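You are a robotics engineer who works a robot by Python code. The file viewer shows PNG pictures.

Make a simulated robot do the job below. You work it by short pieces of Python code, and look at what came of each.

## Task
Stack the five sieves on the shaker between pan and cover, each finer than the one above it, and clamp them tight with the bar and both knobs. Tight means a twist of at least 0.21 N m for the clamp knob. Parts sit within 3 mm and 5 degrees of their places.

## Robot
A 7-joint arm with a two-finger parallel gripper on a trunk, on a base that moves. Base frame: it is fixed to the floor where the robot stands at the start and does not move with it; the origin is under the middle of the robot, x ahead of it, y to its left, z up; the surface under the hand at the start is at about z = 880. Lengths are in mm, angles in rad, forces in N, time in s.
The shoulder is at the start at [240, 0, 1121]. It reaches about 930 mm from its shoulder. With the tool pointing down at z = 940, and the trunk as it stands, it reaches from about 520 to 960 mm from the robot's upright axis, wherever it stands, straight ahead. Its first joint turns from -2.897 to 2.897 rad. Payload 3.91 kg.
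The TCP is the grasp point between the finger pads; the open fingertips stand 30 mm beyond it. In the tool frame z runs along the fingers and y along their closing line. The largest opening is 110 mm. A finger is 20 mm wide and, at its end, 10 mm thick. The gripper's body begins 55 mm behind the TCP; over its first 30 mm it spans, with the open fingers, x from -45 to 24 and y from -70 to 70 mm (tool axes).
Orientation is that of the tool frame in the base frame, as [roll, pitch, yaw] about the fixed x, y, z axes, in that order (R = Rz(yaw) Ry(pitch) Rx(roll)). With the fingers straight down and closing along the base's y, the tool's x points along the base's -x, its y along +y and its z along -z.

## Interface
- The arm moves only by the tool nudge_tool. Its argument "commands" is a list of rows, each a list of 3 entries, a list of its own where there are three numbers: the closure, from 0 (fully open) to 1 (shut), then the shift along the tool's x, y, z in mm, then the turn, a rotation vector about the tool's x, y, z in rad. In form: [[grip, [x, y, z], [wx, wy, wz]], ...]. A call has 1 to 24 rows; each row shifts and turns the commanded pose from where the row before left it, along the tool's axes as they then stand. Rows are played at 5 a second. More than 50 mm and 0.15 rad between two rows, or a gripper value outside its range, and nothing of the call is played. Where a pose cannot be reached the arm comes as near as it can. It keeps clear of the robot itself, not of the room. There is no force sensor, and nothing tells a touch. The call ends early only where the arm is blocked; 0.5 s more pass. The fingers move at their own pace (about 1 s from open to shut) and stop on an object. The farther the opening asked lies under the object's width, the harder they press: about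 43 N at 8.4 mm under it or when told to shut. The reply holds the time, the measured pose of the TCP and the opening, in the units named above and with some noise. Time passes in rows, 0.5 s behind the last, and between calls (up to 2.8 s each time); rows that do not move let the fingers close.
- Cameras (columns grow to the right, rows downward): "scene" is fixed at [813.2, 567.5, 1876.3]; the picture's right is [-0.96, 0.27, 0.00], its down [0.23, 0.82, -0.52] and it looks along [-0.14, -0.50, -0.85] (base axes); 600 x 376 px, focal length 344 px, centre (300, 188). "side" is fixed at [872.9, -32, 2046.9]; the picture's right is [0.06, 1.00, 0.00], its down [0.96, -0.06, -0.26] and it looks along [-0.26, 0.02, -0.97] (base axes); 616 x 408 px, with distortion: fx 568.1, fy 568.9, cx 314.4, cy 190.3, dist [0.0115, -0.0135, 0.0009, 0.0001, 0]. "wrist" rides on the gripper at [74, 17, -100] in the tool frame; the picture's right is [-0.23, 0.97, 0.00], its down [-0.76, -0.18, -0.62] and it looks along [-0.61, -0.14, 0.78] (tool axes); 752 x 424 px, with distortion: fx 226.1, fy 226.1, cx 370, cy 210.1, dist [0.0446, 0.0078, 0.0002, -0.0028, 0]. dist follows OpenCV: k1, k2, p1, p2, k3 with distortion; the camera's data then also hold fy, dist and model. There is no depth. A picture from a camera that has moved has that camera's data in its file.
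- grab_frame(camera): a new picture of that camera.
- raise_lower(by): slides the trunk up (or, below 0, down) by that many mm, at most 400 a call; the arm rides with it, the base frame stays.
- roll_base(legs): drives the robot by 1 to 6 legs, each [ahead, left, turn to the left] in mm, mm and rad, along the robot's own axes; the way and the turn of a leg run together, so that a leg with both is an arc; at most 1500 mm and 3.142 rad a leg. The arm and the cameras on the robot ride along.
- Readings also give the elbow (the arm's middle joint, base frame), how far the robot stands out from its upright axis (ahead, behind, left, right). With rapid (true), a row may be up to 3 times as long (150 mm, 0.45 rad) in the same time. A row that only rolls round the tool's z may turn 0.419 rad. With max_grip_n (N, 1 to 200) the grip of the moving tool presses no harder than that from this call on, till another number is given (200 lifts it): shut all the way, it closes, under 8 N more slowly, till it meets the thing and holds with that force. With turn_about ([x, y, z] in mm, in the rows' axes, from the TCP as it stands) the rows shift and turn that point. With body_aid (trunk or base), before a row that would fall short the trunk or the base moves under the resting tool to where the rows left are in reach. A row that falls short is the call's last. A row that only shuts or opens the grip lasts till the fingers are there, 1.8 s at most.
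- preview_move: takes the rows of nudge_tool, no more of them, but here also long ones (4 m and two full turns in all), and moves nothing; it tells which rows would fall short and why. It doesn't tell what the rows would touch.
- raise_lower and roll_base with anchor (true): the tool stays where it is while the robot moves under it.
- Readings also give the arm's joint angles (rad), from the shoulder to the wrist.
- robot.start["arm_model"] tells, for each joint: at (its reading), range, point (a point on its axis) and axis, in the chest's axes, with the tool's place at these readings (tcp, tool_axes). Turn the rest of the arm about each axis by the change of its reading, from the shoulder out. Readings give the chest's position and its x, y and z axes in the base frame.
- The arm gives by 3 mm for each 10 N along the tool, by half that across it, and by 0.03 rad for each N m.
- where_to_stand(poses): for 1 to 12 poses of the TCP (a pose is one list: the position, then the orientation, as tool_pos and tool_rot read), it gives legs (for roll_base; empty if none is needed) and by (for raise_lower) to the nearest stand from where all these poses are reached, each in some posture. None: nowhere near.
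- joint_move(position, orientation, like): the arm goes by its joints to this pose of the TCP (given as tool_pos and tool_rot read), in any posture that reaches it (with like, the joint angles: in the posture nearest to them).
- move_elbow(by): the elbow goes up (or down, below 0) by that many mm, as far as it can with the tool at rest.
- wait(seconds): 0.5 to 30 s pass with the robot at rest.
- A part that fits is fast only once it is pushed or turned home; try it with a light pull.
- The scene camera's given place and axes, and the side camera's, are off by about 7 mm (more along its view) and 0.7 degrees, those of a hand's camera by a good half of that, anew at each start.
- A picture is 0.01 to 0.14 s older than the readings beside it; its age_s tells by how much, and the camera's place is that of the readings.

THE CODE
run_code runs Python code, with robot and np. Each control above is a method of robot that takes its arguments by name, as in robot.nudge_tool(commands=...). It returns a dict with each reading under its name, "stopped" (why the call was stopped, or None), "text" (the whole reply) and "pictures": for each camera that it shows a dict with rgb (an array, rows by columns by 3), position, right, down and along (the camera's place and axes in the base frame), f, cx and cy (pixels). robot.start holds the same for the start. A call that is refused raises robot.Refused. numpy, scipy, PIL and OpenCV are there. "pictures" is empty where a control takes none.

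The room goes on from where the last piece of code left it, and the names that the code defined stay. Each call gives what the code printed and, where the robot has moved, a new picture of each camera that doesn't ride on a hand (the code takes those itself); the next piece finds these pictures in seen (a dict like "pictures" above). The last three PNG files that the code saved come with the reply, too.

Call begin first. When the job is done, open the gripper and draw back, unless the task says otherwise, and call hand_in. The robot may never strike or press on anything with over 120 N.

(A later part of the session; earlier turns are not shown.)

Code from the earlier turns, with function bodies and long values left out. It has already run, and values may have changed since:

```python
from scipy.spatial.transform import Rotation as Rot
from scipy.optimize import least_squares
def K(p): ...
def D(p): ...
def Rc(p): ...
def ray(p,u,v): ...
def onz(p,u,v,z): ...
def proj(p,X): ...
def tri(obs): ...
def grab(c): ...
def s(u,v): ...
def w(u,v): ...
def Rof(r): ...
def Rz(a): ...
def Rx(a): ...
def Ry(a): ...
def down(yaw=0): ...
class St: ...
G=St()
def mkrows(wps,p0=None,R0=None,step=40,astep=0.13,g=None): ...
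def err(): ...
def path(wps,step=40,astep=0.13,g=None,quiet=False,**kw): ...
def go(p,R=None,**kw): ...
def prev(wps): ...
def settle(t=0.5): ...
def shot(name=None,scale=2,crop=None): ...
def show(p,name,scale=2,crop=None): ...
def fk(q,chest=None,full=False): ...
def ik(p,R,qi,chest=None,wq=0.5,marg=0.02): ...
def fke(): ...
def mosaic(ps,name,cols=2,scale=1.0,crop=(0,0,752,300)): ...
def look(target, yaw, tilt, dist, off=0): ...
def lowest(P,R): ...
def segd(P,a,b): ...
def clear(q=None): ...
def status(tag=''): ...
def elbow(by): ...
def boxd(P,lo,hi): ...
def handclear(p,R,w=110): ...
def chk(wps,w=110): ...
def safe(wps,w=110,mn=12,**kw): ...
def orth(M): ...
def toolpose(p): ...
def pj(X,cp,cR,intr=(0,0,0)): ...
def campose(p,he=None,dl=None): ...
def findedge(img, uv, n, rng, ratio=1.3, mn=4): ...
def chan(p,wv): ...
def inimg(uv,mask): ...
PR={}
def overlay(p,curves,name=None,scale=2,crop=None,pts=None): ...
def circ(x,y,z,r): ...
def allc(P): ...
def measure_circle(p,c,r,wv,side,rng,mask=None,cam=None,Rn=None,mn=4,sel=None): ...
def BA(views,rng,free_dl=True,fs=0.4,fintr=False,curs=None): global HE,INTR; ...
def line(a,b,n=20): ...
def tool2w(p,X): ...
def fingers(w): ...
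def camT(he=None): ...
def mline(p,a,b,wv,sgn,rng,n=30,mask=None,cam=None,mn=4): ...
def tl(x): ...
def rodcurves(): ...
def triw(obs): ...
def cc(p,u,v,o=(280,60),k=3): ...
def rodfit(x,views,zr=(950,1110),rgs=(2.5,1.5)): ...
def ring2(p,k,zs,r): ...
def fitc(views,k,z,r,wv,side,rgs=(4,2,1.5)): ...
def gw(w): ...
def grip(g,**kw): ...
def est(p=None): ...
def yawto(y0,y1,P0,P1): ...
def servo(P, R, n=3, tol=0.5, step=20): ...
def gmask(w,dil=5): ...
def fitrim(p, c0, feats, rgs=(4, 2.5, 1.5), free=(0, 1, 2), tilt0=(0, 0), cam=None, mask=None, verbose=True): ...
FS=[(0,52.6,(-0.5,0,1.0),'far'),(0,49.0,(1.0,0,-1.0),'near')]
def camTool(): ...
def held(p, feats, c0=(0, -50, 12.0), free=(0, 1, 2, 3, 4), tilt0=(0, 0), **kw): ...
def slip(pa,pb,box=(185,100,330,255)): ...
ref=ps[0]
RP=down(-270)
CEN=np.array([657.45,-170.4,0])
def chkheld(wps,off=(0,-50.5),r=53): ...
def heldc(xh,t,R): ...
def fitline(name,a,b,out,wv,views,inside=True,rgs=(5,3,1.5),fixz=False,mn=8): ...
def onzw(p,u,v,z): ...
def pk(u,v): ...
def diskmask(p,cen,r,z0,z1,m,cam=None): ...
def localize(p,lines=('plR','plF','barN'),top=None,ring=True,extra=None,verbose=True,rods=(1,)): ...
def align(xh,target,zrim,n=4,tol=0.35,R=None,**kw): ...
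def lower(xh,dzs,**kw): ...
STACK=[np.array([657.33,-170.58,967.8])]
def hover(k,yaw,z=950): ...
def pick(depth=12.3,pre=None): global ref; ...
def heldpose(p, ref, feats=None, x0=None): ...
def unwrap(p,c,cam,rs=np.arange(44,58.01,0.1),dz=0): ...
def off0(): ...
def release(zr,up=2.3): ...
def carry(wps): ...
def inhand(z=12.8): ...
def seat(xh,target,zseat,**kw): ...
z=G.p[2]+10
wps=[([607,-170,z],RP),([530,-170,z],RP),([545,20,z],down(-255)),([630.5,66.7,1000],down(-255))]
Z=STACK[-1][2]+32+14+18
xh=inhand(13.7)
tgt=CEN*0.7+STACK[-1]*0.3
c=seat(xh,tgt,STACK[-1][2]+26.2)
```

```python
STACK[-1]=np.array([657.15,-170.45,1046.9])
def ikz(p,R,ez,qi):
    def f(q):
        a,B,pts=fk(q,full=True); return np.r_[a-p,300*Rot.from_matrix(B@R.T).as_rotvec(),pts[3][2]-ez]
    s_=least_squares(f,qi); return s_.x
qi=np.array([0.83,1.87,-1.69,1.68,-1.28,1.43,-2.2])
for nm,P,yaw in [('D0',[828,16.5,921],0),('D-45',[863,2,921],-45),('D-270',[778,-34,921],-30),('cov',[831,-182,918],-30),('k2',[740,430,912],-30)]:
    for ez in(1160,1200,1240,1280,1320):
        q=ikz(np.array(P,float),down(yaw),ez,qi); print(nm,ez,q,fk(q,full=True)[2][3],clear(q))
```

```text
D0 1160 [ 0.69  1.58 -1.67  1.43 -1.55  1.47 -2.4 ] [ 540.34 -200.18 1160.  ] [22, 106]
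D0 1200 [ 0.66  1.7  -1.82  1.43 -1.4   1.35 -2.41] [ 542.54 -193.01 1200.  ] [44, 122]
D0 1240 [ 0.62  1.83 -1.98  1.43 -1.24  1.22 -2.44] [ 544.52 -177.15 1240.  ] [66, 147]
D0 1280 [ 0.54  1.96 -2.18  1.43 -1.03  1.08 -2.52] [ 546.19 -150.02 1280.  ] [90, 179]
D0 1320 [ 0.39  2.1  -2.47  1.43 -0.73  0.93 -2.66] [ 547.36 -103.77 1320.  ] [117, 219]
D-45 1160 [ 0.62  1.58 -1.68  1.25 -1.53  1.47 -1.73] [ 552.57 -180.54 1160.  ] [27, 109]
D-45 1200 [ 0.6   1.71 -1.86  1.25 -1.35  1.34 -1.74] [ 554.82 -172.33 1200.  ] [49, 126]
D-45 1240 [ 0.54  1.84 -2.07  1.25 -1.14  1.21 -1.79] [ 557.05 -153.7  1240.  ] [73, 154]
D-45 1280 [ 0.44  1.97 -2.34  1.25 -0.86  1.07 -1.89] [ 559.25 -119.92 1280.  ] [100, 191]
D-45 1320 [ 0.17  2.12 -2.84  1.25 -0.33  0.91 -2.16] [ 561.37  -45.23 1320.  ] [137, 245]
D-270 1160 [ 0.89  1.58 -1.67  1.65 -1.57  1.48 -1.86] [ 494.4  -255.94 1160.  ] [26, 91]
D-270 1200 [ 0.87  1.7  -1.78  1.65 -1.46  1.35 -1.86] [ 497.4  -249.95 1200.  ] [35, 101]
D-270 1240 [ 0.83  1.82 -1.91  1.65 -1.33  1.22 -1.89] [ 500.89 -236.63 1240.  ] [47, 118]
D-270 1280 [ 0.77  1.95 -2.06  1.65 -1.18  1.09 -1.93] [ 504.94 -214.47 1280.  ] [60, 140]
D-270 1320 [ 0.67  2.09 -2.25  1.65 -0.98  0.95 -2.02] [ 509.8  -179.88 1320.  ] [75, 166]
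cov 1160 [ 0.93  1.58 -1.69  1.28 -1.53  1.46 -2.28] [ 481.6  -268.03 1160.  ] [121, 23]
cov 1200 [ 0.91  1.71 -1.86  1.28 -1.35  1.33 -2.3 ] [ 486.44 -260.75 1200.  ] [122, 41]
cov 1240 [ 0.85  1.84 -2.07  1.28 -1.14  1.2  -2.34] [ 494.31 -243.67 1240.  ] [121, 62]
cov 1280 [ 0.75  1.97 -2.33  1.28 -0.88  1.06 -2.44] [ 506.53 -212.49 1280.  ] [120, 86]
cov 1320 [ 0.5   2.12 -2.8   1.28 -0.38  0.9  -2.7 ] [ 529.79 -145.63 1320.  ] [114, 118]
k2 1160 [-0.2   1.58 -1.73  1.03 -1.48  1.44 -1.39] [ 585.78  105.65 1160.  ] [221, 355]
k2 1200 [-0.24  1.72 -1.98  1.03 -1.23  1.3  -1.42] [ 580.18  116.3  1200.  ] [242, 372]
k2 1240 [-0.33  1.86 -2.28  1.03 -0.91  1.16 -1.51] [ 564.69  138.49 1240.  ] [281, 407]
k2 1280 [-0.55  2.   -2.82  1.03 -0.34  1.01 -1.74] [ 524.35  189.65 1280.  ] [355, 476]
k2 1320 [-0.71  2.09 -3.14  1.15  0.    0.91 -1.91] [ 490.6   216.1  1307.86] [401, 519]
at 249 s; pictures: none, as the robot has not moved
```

```python
z=1110
wps=[([605,-170,z],RP),([540,-170,z],RP),([560,20,z],down(-200)),([620,60,z],down(-100)),([700,60,z],down(-20))]
print(chk(wps,20)); safe(wps,w=20)
elbow(100)
RDd=down(-20); Pd=np.array([PR['Dx'],PR['Dy'],0])+50.2*RDd[:,1]; print(Pd)
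safe([(Pd+[0,0,1090],RDd)],w=20); elbow(100)
safe([(Pd+[0,0,1020],RDd)],w=20); elbow(100)
assert min(clear())>125
safe([(Pd+[0,0,975],RDd)],w=20); elbow(100)
```

```text
(np.float64(36.1), 'body')
 t 257.5 pos [702.8, 60.5, 1110.2] err [2.8 0.5 0.2] aerr [0.19 0.42 0.26] w 19.8 q [0.82, 1.78, -1.33, 1.84, -1.3, 1.74, -1.72] elb [503, -230, 1245] clr [164, 186] 
elbow t 258.7 pos [702.6, 60.1, 1109.9] err [ 2.6  0.1 -0.1] aerr [-0.06  0.45 -0.03] w 19.8 q [0.86, 2.09, -1.55, 1.84, -1.06, 1.46, -1.84] elb [469, -214, 1341] clr [212, 262] 
[845.08  13.42   0.  ]
 t 259.9 pos [848.3, 14.9, 1087.6] err [ 3.22  1.48 -2.4 ] aerr [0.3  0.56 0.03] w 19.8 q [0.62, 1.84, -1.58, 1.26, -1.3, 1.65, -2.15] elb [545, -172, 1256] clr [145, 180] 
elbow t 261.0 pos [848.2, 16.4, 1088.7] err [ 3.12  2.98 -1.3 ] aerr [0.07 0.28 0.08] w 19.8 q [0.54, 2.15, -2.05, 1.26, -0.86, 1.37, -2.29] elb [525, -135, 1344] clr [200, 257] 
 t 261.9 pos [847.1, 13.0, 1018.5] err [ 2.02 -0.42 -1.5 ] aerr [0.03 0.35 0.14] w 19.8 q [0.59, 1.97, -1.94, 1.32, -1.08, 1.35, -2.2] elb [538, -160, 1292] clr [137, 196] 
elbow t 262.9 pos [848.7, 12.5, 1019.5] err [ 3.62 -0.92 -0.5 ] aerr [-0.08  0.21 -0.09] w 19.8 q [0.48, 2.14, -2.25, 1.32, -0.78, 1.19, -2.32] elb [531, -121, 1337] clr [166, 240] 
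 t 263.8 pos [845.7, 14.1, 974.7] err [ 0.62  0.68 -0.3 ] aerr [-0.04  0.32 -0.09] w 19.8 q [0.51, 2.04, -2.18, 1.34, -0.92, 1.17, -2.25] elb [544, -137, 1302] clr [129, 206] 
elbow t 264.6 pos [845.7, 13.8, 974.2] err [ 0.62  0.38 -0.8 ] aerr [-0.04  0.32 -0.09] w 19.8 q [0.38, 2.15, -2.45, 1.34, -0.66, 1.05, -2.38] elb [540, -98, 1335] clr [150, 239]
at 265 s; pictures: scene, side
```

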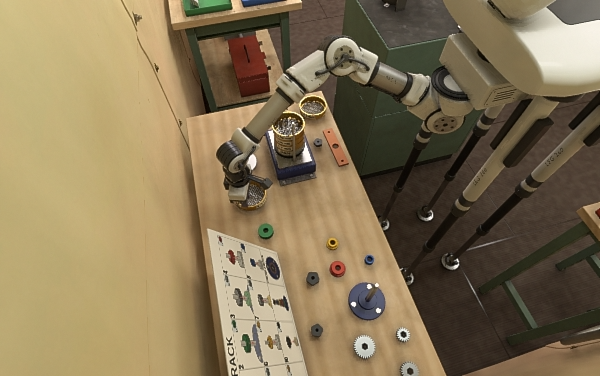

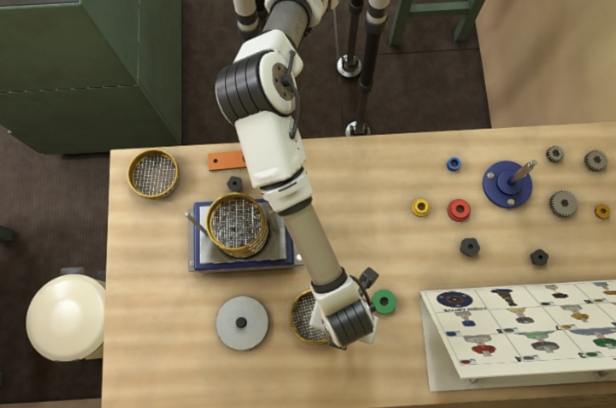

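```python
p,x,t=hover('D',-20); status()
if min(clear())<120: elbow(40)
assert min(clear())>115
xh=pick(); status()
```

```text
t 265.3 pos [847.0, 11.7, 948.6] err [ 1.92 -1.72 -1.4 ] aerr [-0.04  0.32 -0.09] w 19.8 q [0.4, 2.09, -2.41, 1.34, -0.74, 1.03, -2.34] elb [548, -106, 1317] clr [130, 222] 
  servo e [-1.66  1.33  1.21] a [ 0.05 -0.38 -0.08]
  servo e [ 0.39 -0.35 -0.37] a [ 0.07  0.19 -0.07]
fit [828.33 -33.13 910.3    0.     0.  ] med 0.23 n [39, 28]
tcp [844.68  13.77 950.27] part in tool [ -0.48 -49.66  39.97]
 t 267.3 pos [845.5, 14.1, 950.4] err [0.42 0.68 0.4 ] aerr [-0.03 -0.17  0.08] w 19.8 q [0.42, 2.09, -2.39, 1.36, -0.76, 1.03, -2.32] elb [546, -106, 1318] clr [130, 222] 
 t 268.3 pos [845.3, 15.8, 923.7] err [-0.43  2.04  1.47] aerr [-0.09 -0.15  0.03] w 19.8 q [0.45, 2.01, -2.32, 1.35, -0.88, 1.03, -2.26] elb [553, -125, 1295] clr [106, 200] 
fit [  0.79 -50.93 -12.51   0.     0.  ] med 0.19 n [38, 26]
fit [ -0.27 -49.88 -12.27   0.     0.  ] med 0.18 n [33, 26]
grip t 270.4 pos [845.8, 14.5, 923.0] err [-0.46  1.6   0.98] aerr [-0.12 -0.08  0.08] w 3.4 q [0.46, 2.0, -2.3, 1.35, -0.91, 1.05, -2.26] elb [553, -125, 1287] clr [103, 196] 
fit [  0.29 -49.39 -13.26   0.     0.  ] med 0.18 n [30, 20]
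fit [  0.25 -49.24 -13.01   0.     0.  ] med 0.2 n [29, 20]
   w 3.3
fit [  0.27 -49.36 -13.21   0.     0.  ] med 0.17 n [30, 20]
   w 3.3
fit [  0.25 -49.41 -13.23   0.     0.  ] med 0.16 n [30, 20]
   w 3.3
fit [  0.76 -50.34 -13.62  -0.31  -1.8 ] med 0.32 n [33, 26]
fit [  0.42 -50.1  -14.06  -0.33  -0.46] med 0.12 n [30, 19]
 t 273.2 pos [846.6, 15.3, 938.6] err [0.34 2.4  1.58] aerr [-0.07 -0.28  0.08] w 3.3 q [0.52, 1.96, -2.16, 1.35, -1.02, 1.13, -2.21] elb [549, -145, 1277] clr [101, 184]
at 273 s; pictures: scene, side, a.png
```

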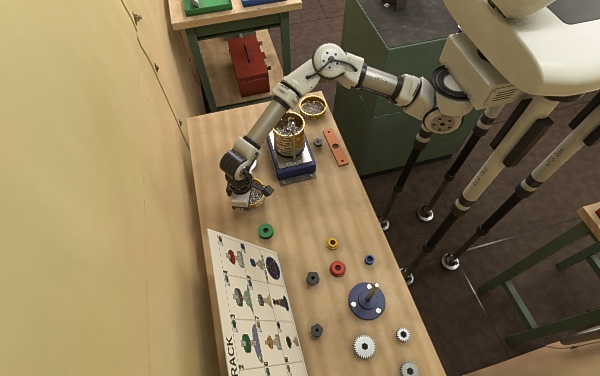

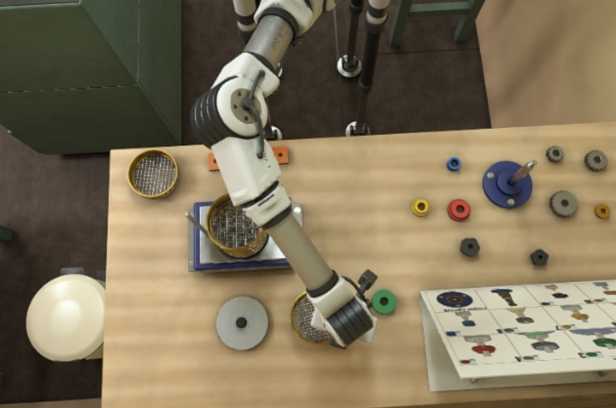

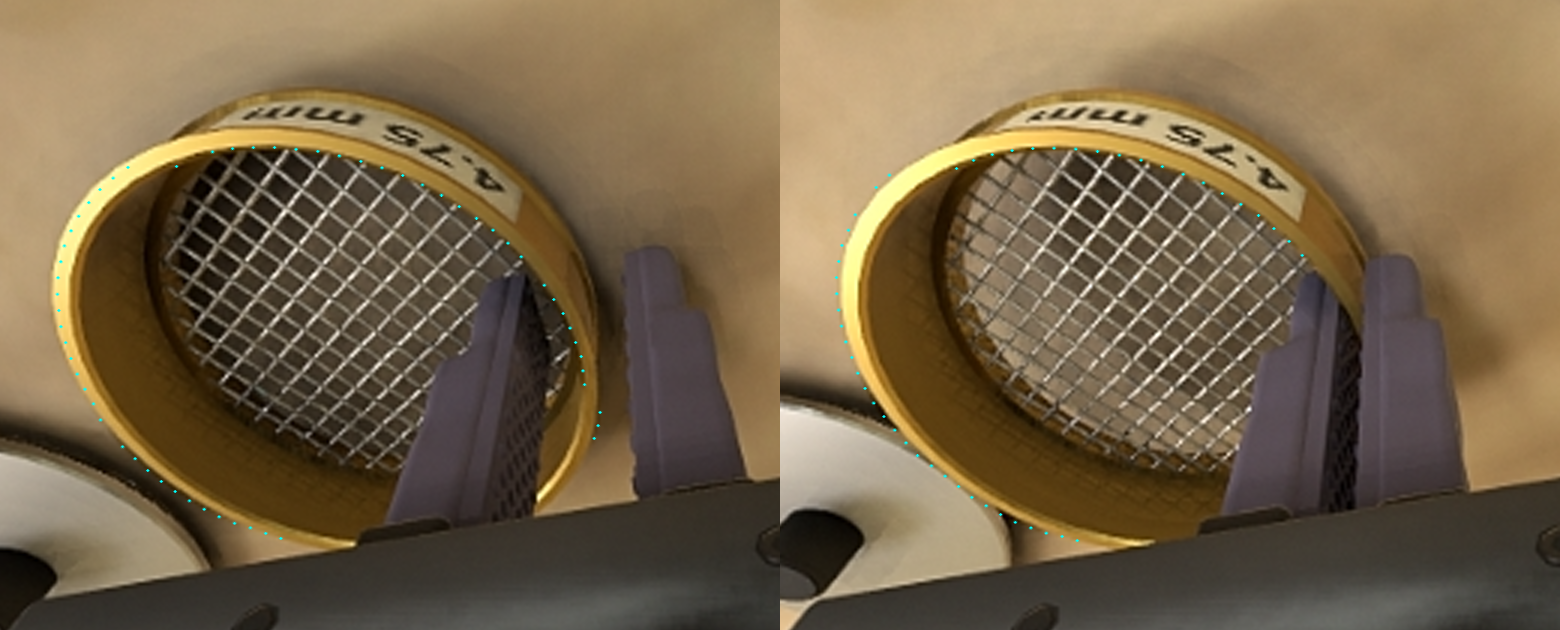

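```python
Z=STACK[-1][2]+32+14+18
go(G.p+[0,0,20],step=8,quiet=True); go([845,13,Z],step=18)
carry([([720,70,Z],down(-20)),([640,60,Z],down(-130)),([560,20,Z],down(-235)),([530,-70,Z],RP),([530,-170,Z],RP),([606,-170.4,Z],RP)])
xh=inhand(13.7)
```

```text
t 276.5 pos [845.9, 16.6, 1111.8] err [0.9 3.6 0.9] aerr [ 0.04 -0.32  0.08] w 3.6 q [0.62, 1.96, -1.68, 1.25, -1.17, 1.6, -2.18] elb [532, -165, 1294] clr [178, 216] 
(np.float64(42.8), 'body') 12.9
 t 290.8 pos [609.2, -167.9, 1111.6] err [3.2 2.5 0.7] aerr [-0.06 -0.09  0.16] w 3.3 q [1.51, 1.85, -1.3, 2.05, -1.2, 1.66, 2.17] elb [293, -342, 1270] clr [209, 211] 
fit [  0.7 -48.9 -13.7   0.    0. ] med 0.25 n [30, 20]
fit [  0.9  -50.04 -14.98   0.     0.  ] med 0.14 n [31, 20]
  loc dl [-0.37 -0.51  0.01  0.1   0.04  0.04] [('plR', 40, -0.24), ('plF', 4, 0.07), ('barN', 37, 0.03), ('ring', 21, 0.0), ('rod', 26, 0.1), ('rod', 23, -0.13)]
[ 607.12 -167.89 1112.11]
at 291 s; pictures: scene, side, a.png
```

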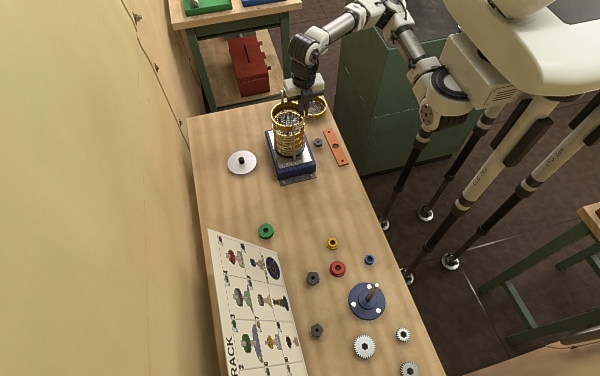

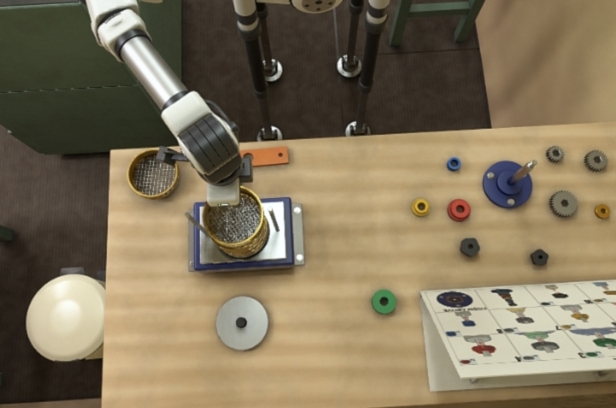

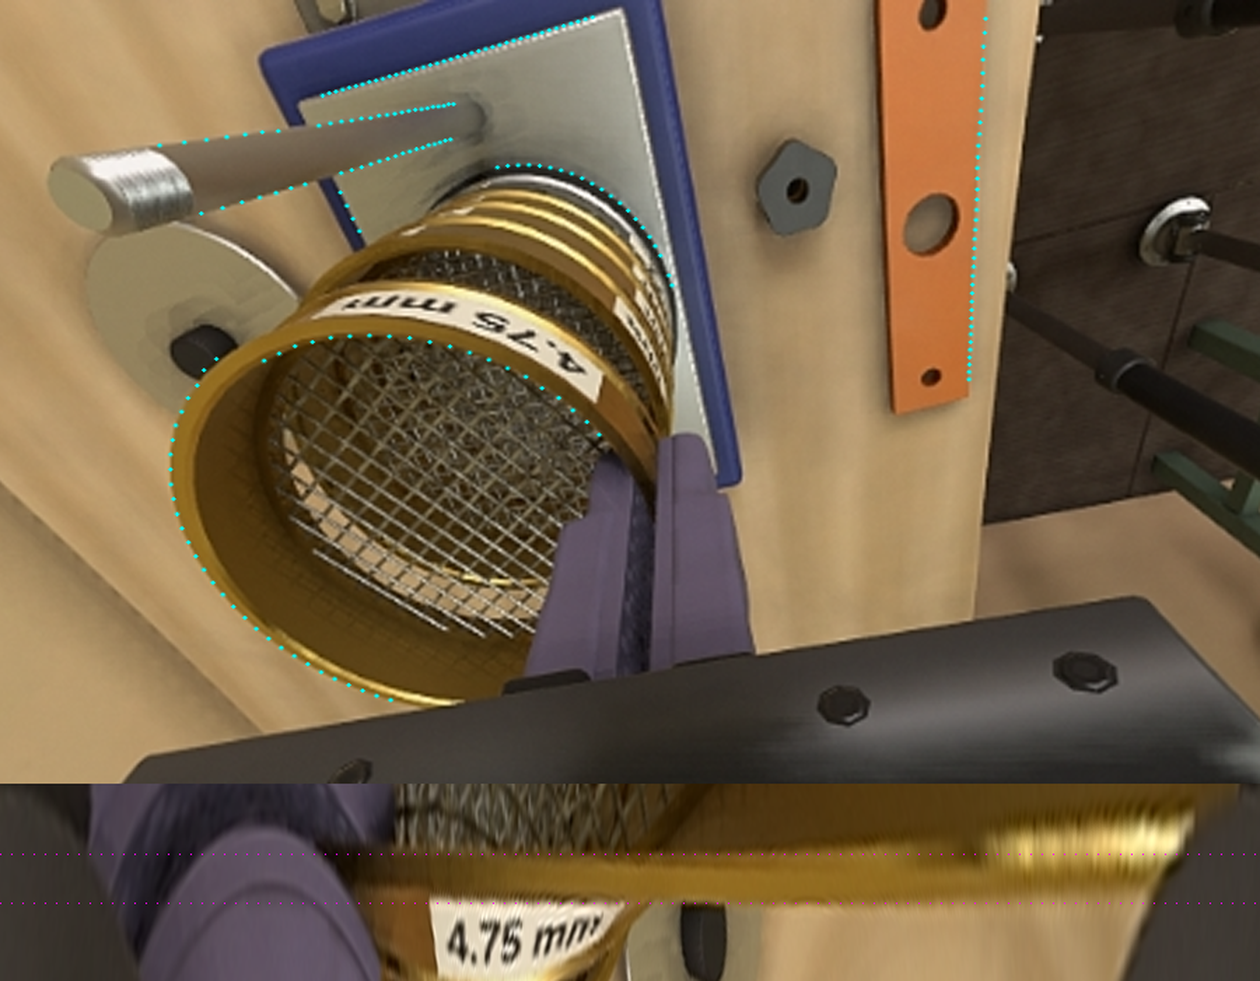

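```python
p=shot(); heldpose(p,ref); held(p,FS,c0=(0.8,-50,14.9),rgs=(2,1.5))
xh=np.array([0.8,-49.9,-14.8])
tgt=CEN*0.7+STACK[-1]*0.3
c=seat(xh,tgt,STACK[-1][2]+26.2)
if c[2]<STACK[-1][2]+27.5: p1=release(STACK[-1][2]+26.2,up=0.0)
```

```text
held d [ 0.16  0.01 -0.01  0.77 -0.32  0.31] rim [  0.67 -49.55 -14.01] skirt [  0.83 -49.17 -43.01] med 0.19 50
fit [  1.27 -51.23 -16.74  -0.8   -0.42] med 0.07 n [31, 19]
  part at [ 657.04 -166.91 1097.32] e [  0.32  -3.5  -14.72] tilt [-0.02  0.09 -0.18] w 3.4
  part at [ 657.24 -170.73 1083.67] e [ 0.12  0.31 -1.07] tilt [ 0.    0.11 -0.22] w 3.4
  part at [ 657.18 -170.75 1083.18] e [ 0.18  0.33 -0.58] tilt [-0.02  0.11 -0.24] w 3.4
  cmd z 1093.7 tcp [ 607.05 -172.75 1094.97] part [ 656.97 -171.78 1080.25] tilt [ 0.02 -0.09  0.2 ] w 3.4
  cmd z 1090.7 tcp [ 607.86 -171.62 1091.92] part [ 657.78 -170.69 1077.21] tilt [ 0.01 -0.1   0.14] w 3.4
  cmd z 1087.7 tcp [ 607.89 -171.65 1089.23] part [ 657.81 -170.73 1074.49] tilt [ 0.02 -0.07  0.14] w 3.4
  cmd z 1086.7 tcp [ 607.14 -170.52 1088.03] part [ 657.08 -169.6  1073.39] tilt [ 0.09 -0.17  0.12] w 3.4
  cmd z 1085.7 tcp [ 606.26 -170.44 1087.75] part [ 656.24 -169.44 1073.24] tilt [ 0.18 -0.33  0.18] w 3.4
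grip t 300.8 pos [605.8, -170.2, 1087.1] err [-0.35  1.25  1.41] aerr [ 0.17 -0.32  0.16] w 20.1 q [1.52, 1.81, -1.34, 2.08, -1.25, 1.64, 2.17] elb [292, -348, 1256] clr [189, 189] 
fit [ 656.51 -169.42 1073.      0.      0.  ] med 0.17 n [40, 28]
fit [ 656.69 -169.31 1072.59    0.63   -0.27] med 0.1 n [41, 28]
fit [ 656.46 -169.44 1073.1     0.      0.  ] med 0.17 n [40, 28]
at 303 s; pictures: scene, side, b.png, a.png
```

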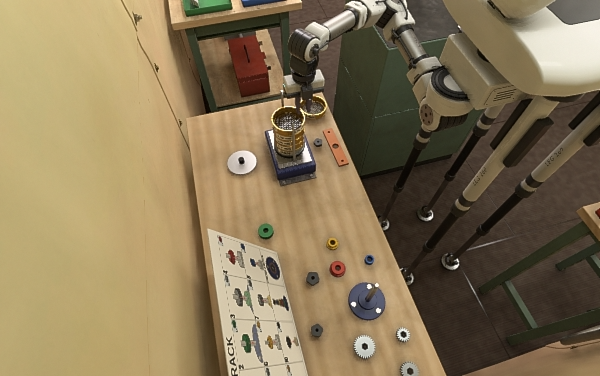

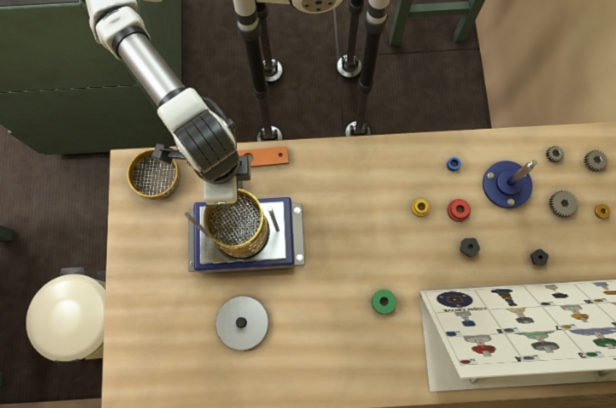

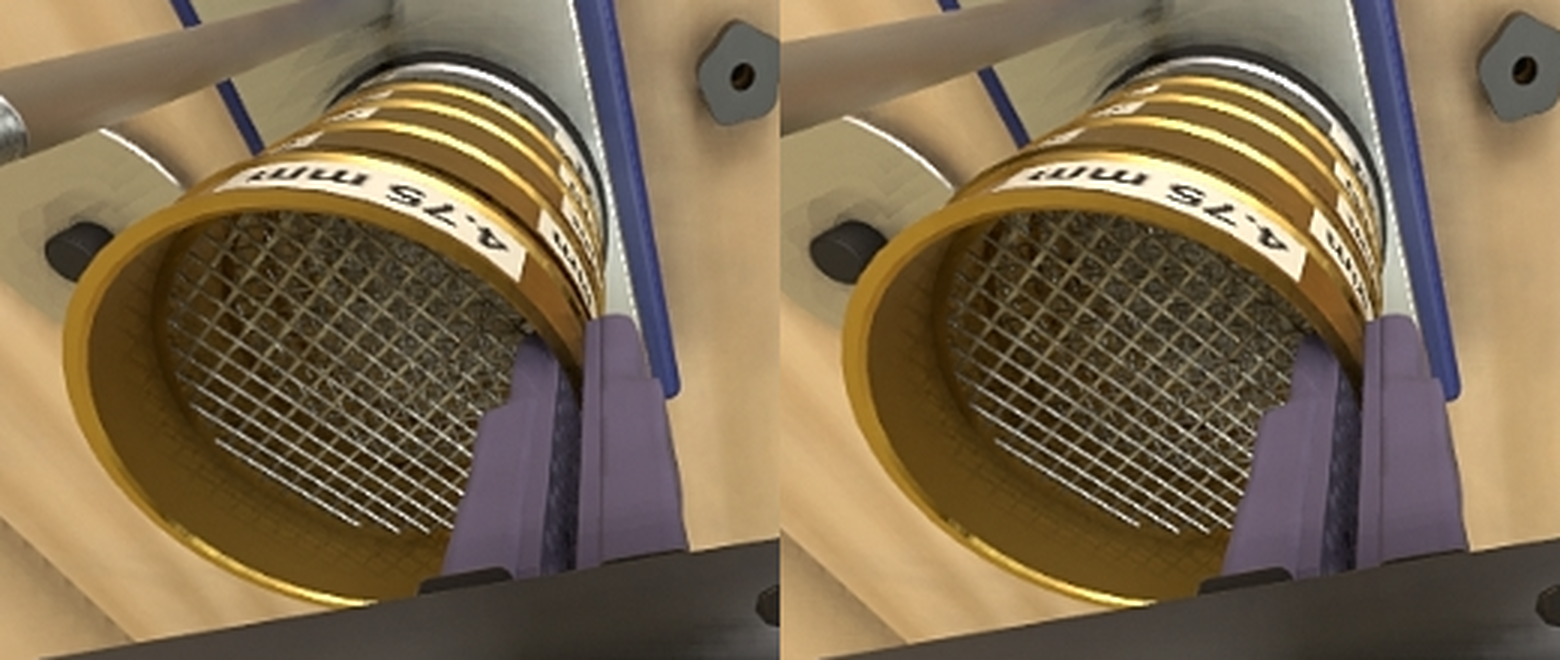

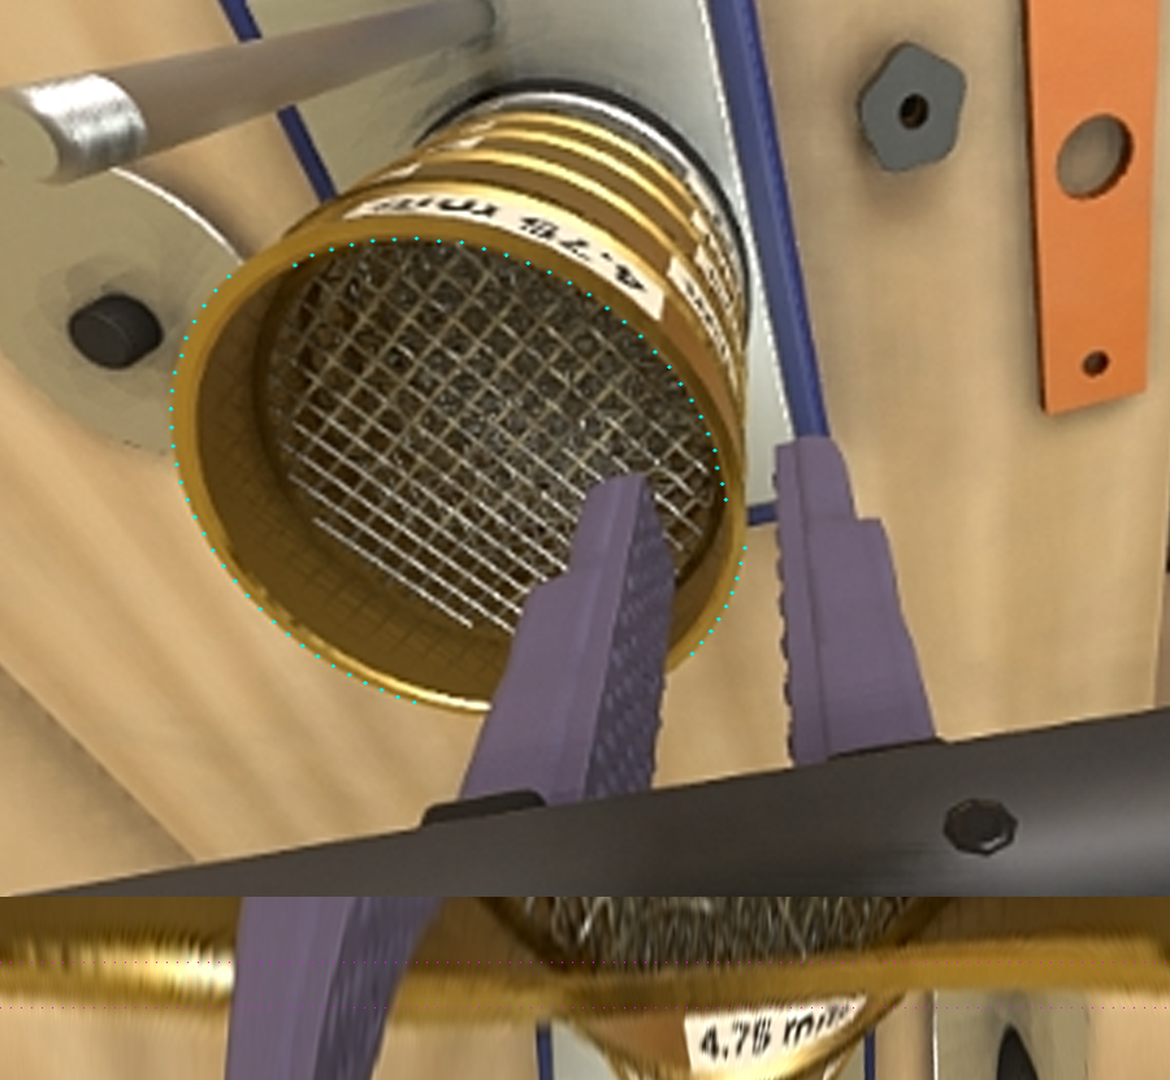

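```python
STACK[-1]=np.array([656.5,-169.4,1073.0])
z=G.p[2]+10
wps=[([606,-170,z],RP),([540,-170,z],RP),([500,-340,1050],RP),([464.5,-359,1000],RP)]
print(chk(wps,20)); safe(wps,w=20)
p,x,t=hover('A',-270)
xh=pick()
```

```text
(np.float64(57.3), 'body')
 t 305.0 pos [466.6, -359.4, 1000.1] err [ 2.1 -0.4  0.1] aerr [-0.   -0.09 -0.01] w 20.1 q [2.05, 1.63, -1.47, 2.07, -1.47, 1.63, 1.6] elb [106, -333, 1180] clr [331, 239] 
 t 306.1 pos [465.6, -358.5, 950.9] err [1.15 0.64 0.9 ] aerr [-0.   -0.09 -0.01] w 20.1 q [2.05, 1.54, -1.52, 2.09, -1.57, 1.62, 1.61] elb [105, -337, 1137] clr [324, 228] 
  servo e [-0.98 -0.84 -0.99] a [0.02 0.06 0.01]
  servo e [-0.04  0.7   0.2 ] a [0.01 0.12 0.02]
fit [ 513.34 -358.42  907.87    0.      0.  ] med 0.13 n [41, 28]
tcp [ 462.77 -358.93  948.75] part in tool [ -0.51 -50.52  40.93]
 t 310.4 pos [463.7, -356.0, 921.6] err [-0.97  2.6   0.27] aerr [-0.   -0.09 -0.01] w 20.1 q [2.06, 1.35, -1.51, 2.09, -1.73, 1.73, 1.59] elb [106, -330, 1074] clr [321, 226] 
fit [ -2.65 -50.77 -12.76   0.     0.  ] med 0.15 n [42, 26]
fit [  1.26 -49.63 -12.08   0.     0.  ] med 0.17 n [38, 28]
fit [  1.25 -49.62 -12.06   0.     0.  ] med 0.18 n [38, 27]
grip t 313.6 pos [464.2, -358.8, 921.3] err [-0.27  1.19  0.21] aerr [-0.   -0.09 -0.01] w 3.0 q [2.06, 1.36, -1.52, 2.08, -1.73, 1.71, 1.58] elb [106, -327, 1081] clr [324, 227] 
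fit [  0.34 -49.72 -11.76   0.     0.  ] med 0.11 n [30, 19]
fit [  0.3  -49.72 -11.78   0.     0.  ] med 0.14 n [30, 20]
   w 3.0
fit [  0.25 -49.76 -11.85   0.     0.  ] med 0.15 n [30, 20]
   w 3.0
fit [  0.18 -49.92 -12.04   0.     0.  ] med 0.21 n [30, 20]
   w 3.0
fit [  1.38 -49.68 -12.47  -0.49   0.06] med 0.11 n [38, 27]
fit [  0.83 -51.75 -14.78  -1.29  -0.73] med 0.11 n [30, 19]
at 317 s; pictures: scene, side, a.png
```

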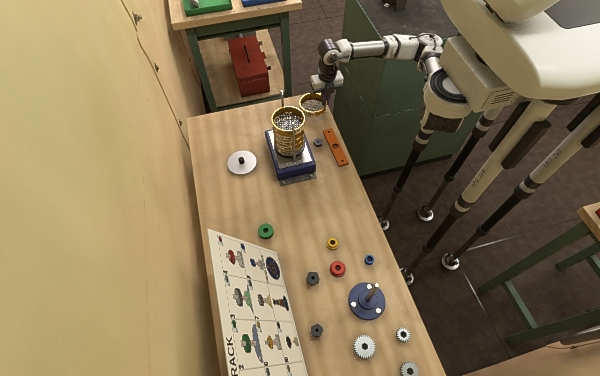

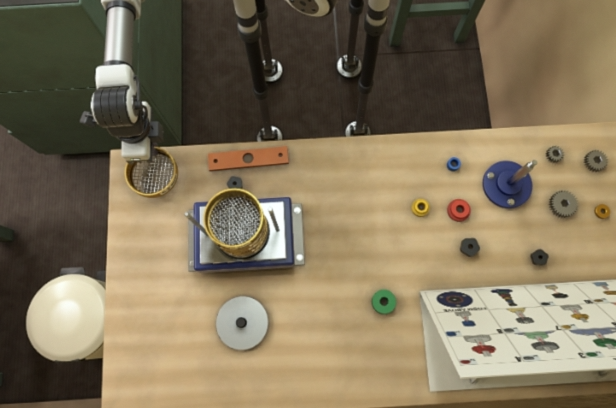

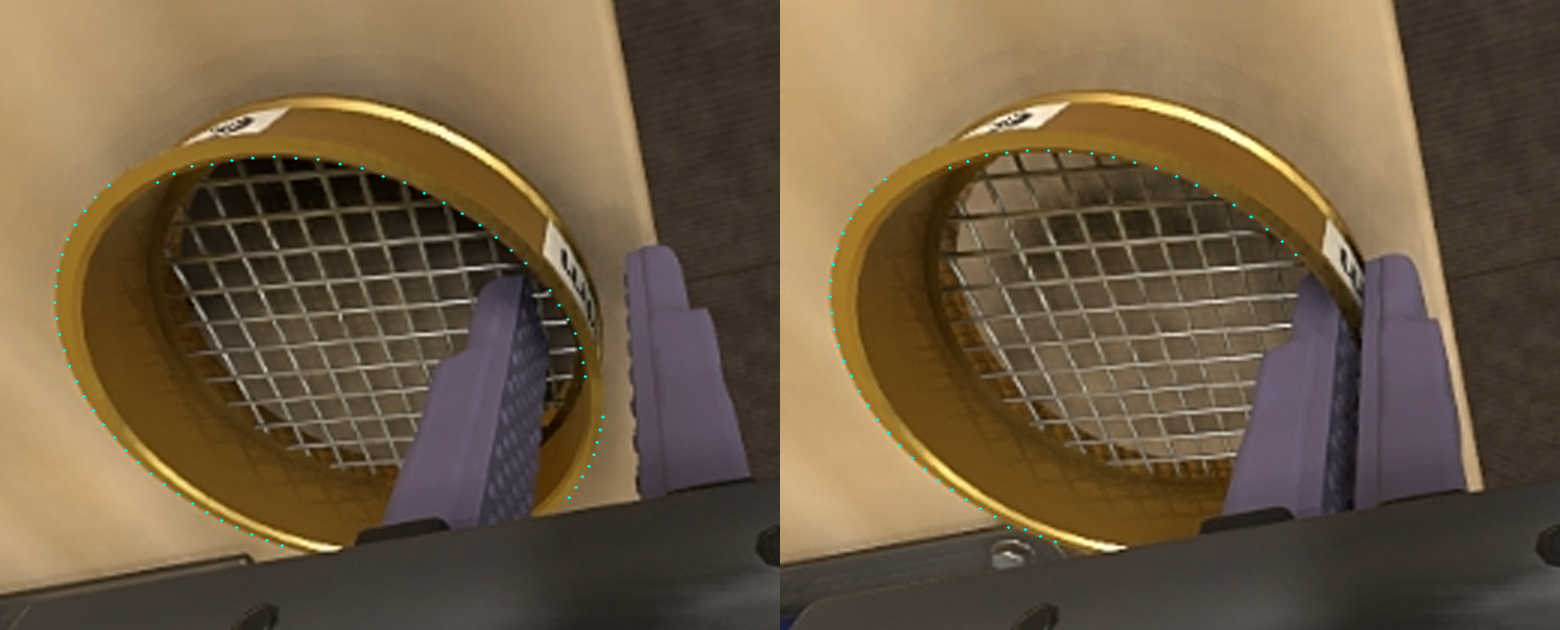

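```python
Z=STACK[-1][2]+32+13+18
go(G.p+[0,0,20],step=8,quiet=True); safe([([475,-355,1030],RP)],w=4,step=18); elbow(100)
carry([([500,-330,Z],RP),([535,-170,Z],RP),([606,-170.4,Z],RP)])
xh=inhand(12.4)
```

```text
t 318.9 pos [475.0, -353.0, 1029.2] err [ 0.   2.  -0.8] aerr [-0.06  0.02 -0.07] w 3.0 q [2.02, 1.63, -1.41, 2.06, -1.44, 1.69, 1.63] elb [119, -340, 1188] clr [329, 239] 
elbow t 319.9 pos [474.6, -352.7, 1029.1] err [-0.4  2.3 -0.9] aerr [ 0.06  0.02 -0.07] w 3.0 q [2.04, 1.9, -1.57, 2.06, -1.28, 1.42, 1.57] elb [118, -320, 1275] clr [330, 240] 
(np.float64(60.9), 'fing') 12.9
 t 324.6 pos [606.9, -167.6, 1134.7] err [ 0.9  2.8 -1.3] aerr [-0.06  0.09 -0.07] w 3.0 q [1.53, 1.95, -1.3, 2.02, -1.11, 1.63, 2.13] elb [289, -334, 1300] clr [230, 232] 
fit [  0.41 -50.18 -12.4    0.     0.  ] med 0.27 n [30, 20]
fit [  0.32 -49.59 -11.71   0.     0.  ] med 0.11 n [30, 20]
  loc dl [ 0.6  -0.04 -0.23  0.13 -0.01  0.03] [('plR', 40, -0.25), ('plF', 4, -0.04), ('barN', 37, -0.02), ('ring', 23, -0.04), ('rod', 28, 0.09), ('rod', 24, -0.13)]
[ 605.88 -168.14 1134.59]
at 325 s; pictures: scene, side, a.png
```

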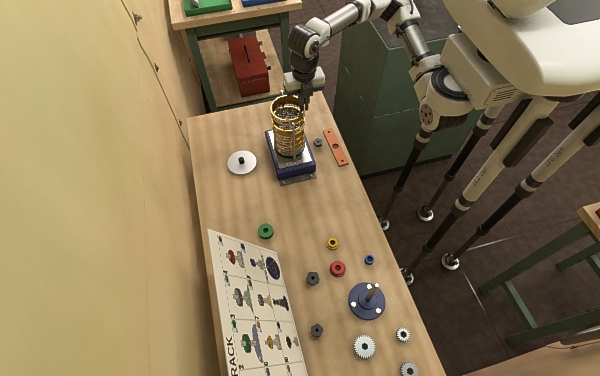

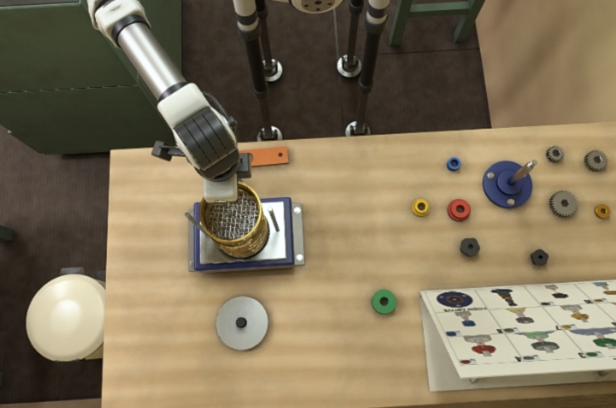

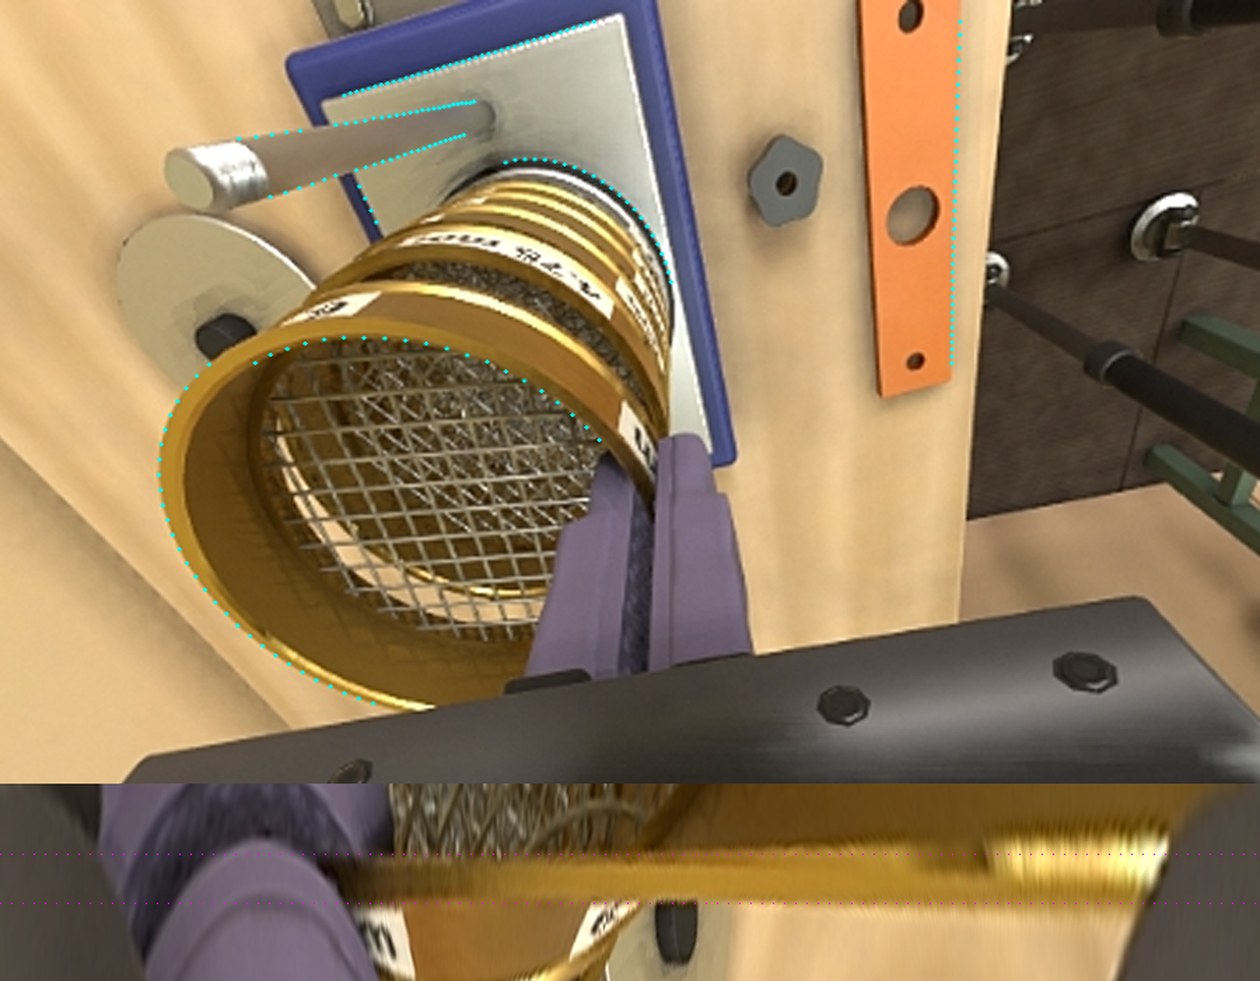

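```python
def seat(xh,target,zseat,loc=None,R=None,**kw):
    R=RP if R is None else R
    p,c=align(xh,target,zseat+9.5,n=4,tol=0.45,R=R,**kw); out=[]; stall=0
    for i in range(12):
        dz=float(np.clip(c[2]-zseat-0.5,0.0,3.0)); 
        if c[2]>zseat+0.6: dz=max(dz,0.6)
        e=np.r_[target[:2]-c[:2],0]; e=e*0.8 if np.linalg.norm(e)>0.3 else 0*e
        z0=c[2]; go(G.p+e+[0,0,-dz],quiet=True,step=2); settle(); p=shot(); t,Rm=localize(p,top=toolpose(p)[0][2]-10,verbose=False,**kw); c=heldc(xh,t,Rm); out.append(p)
        print('  cmd z',G.p[2].round(1),'tcp',t,'part',c,'tilt',np.degrees(Rot.from_matrix(Rm@R.T).as_rotvec()),'w',G.r['gripper_width'])
        stall=stall+dz-(z0-c[2]) if z0-c[2]<0.6*dz else 0
        if (c[2]<zseat+0.6 and np.linalg.norm(target[:2]-c[:2])<0.55) or stall>2.5: break
    mosaic([out[0],out[-1]],'b',cols=2,crop=(170,50,480,270),scale=2.6)
    return c
xh=np.array([0.35,-49.9,-12.1])
tgt=CEN*0.7+STACK[-1]*0.3
c=seat(xh,tgt,STACK[-1][2]+26.2)
if c[2]<STACK[-1][2]+27.5: p1=release(STACK[-1][2]+26.2,up=0.0)
```

```text
part at [ 655.8  -167.78 1122.42] e [  1.37  -2.32 -13.72] tilt [-0.11  0.01 -0.01] w 3.0
  part at [ 656.8  -169.63 1110.22] e [ 0.37 -0.47 -1.52] tilt [-0.1   0.01 -0.  ] w 3.0
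  part at [ 657.51 -171.36 1109.45] e [-0.34  1.26 -0.75] tilt [-0.11 -0.04  0.02] w 3.0
  part at [ 657.71 -170.37 1108.96] e [-0.55  0.27 -0.26] tilt [-0.11 -0.03 -0.01] w 3.0
  part at [ 657.7  -170.4  1108.98] e [-0.53  0.3  -0.28] tilt [-0.11 -0.02 -0.01] w 3.0
  cmd z 1118.4 tcp [ 607.18 -169.92 1118.45] part [ 657.07 -169.55 1106.31] tilt [ 0.1   0.05 -0.  ] w 3.0
  cmd z 1115.4 tcp [ 607.13 -169.95 1116.16] part [ 657.03 -169.59 1104.04] tilt [ 0.12  0.03 -0.02] w 3.0
  cmd z 1112.4 tcp [ 606.77 -171.01 1112.  ] part [ 656.67 -170.59 1099.88] tilt [0.11 0.02 0.05] w 3.0
  cmd z 1111.8 tcp [ 606.79 -171.01 1111.5 ] part [ 656.68 -170.59 1099.38] tilt [0.11 0.02 0.05] w 3.0
  cmd z 1111.8 tcp [ 607.15 -169.95 1111.34] part [ 657.05 -169.61 1099.22] tilt [ 0.08  0.03 -0.04] w 3.0
grip t 336.6 pos [608.2, -169.1, 1111.1] err [ 0.89  2.27 -0.67] aerr [-0.06  0.02 -0.07] w 20.0 q [1.54, 1.92, -1.35, 2.05, -1.15, 1.6, 2.13] elb [285, -333, 1289] clr [209, 210] 
fit [ 657.09 -169.56 1098.63    0.      0.  ] med 0.15 n [39, 28]
fit [ 657.23 -169.45 1098.27    0.54   -0.23] med 0.1 n [39, 28]
fit [ 656.74 -169.66 1099.2     0.      0.  ] med 0.22 n [38, 28]
at 338 s; pictures: scene, side, b.png, a.png
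```

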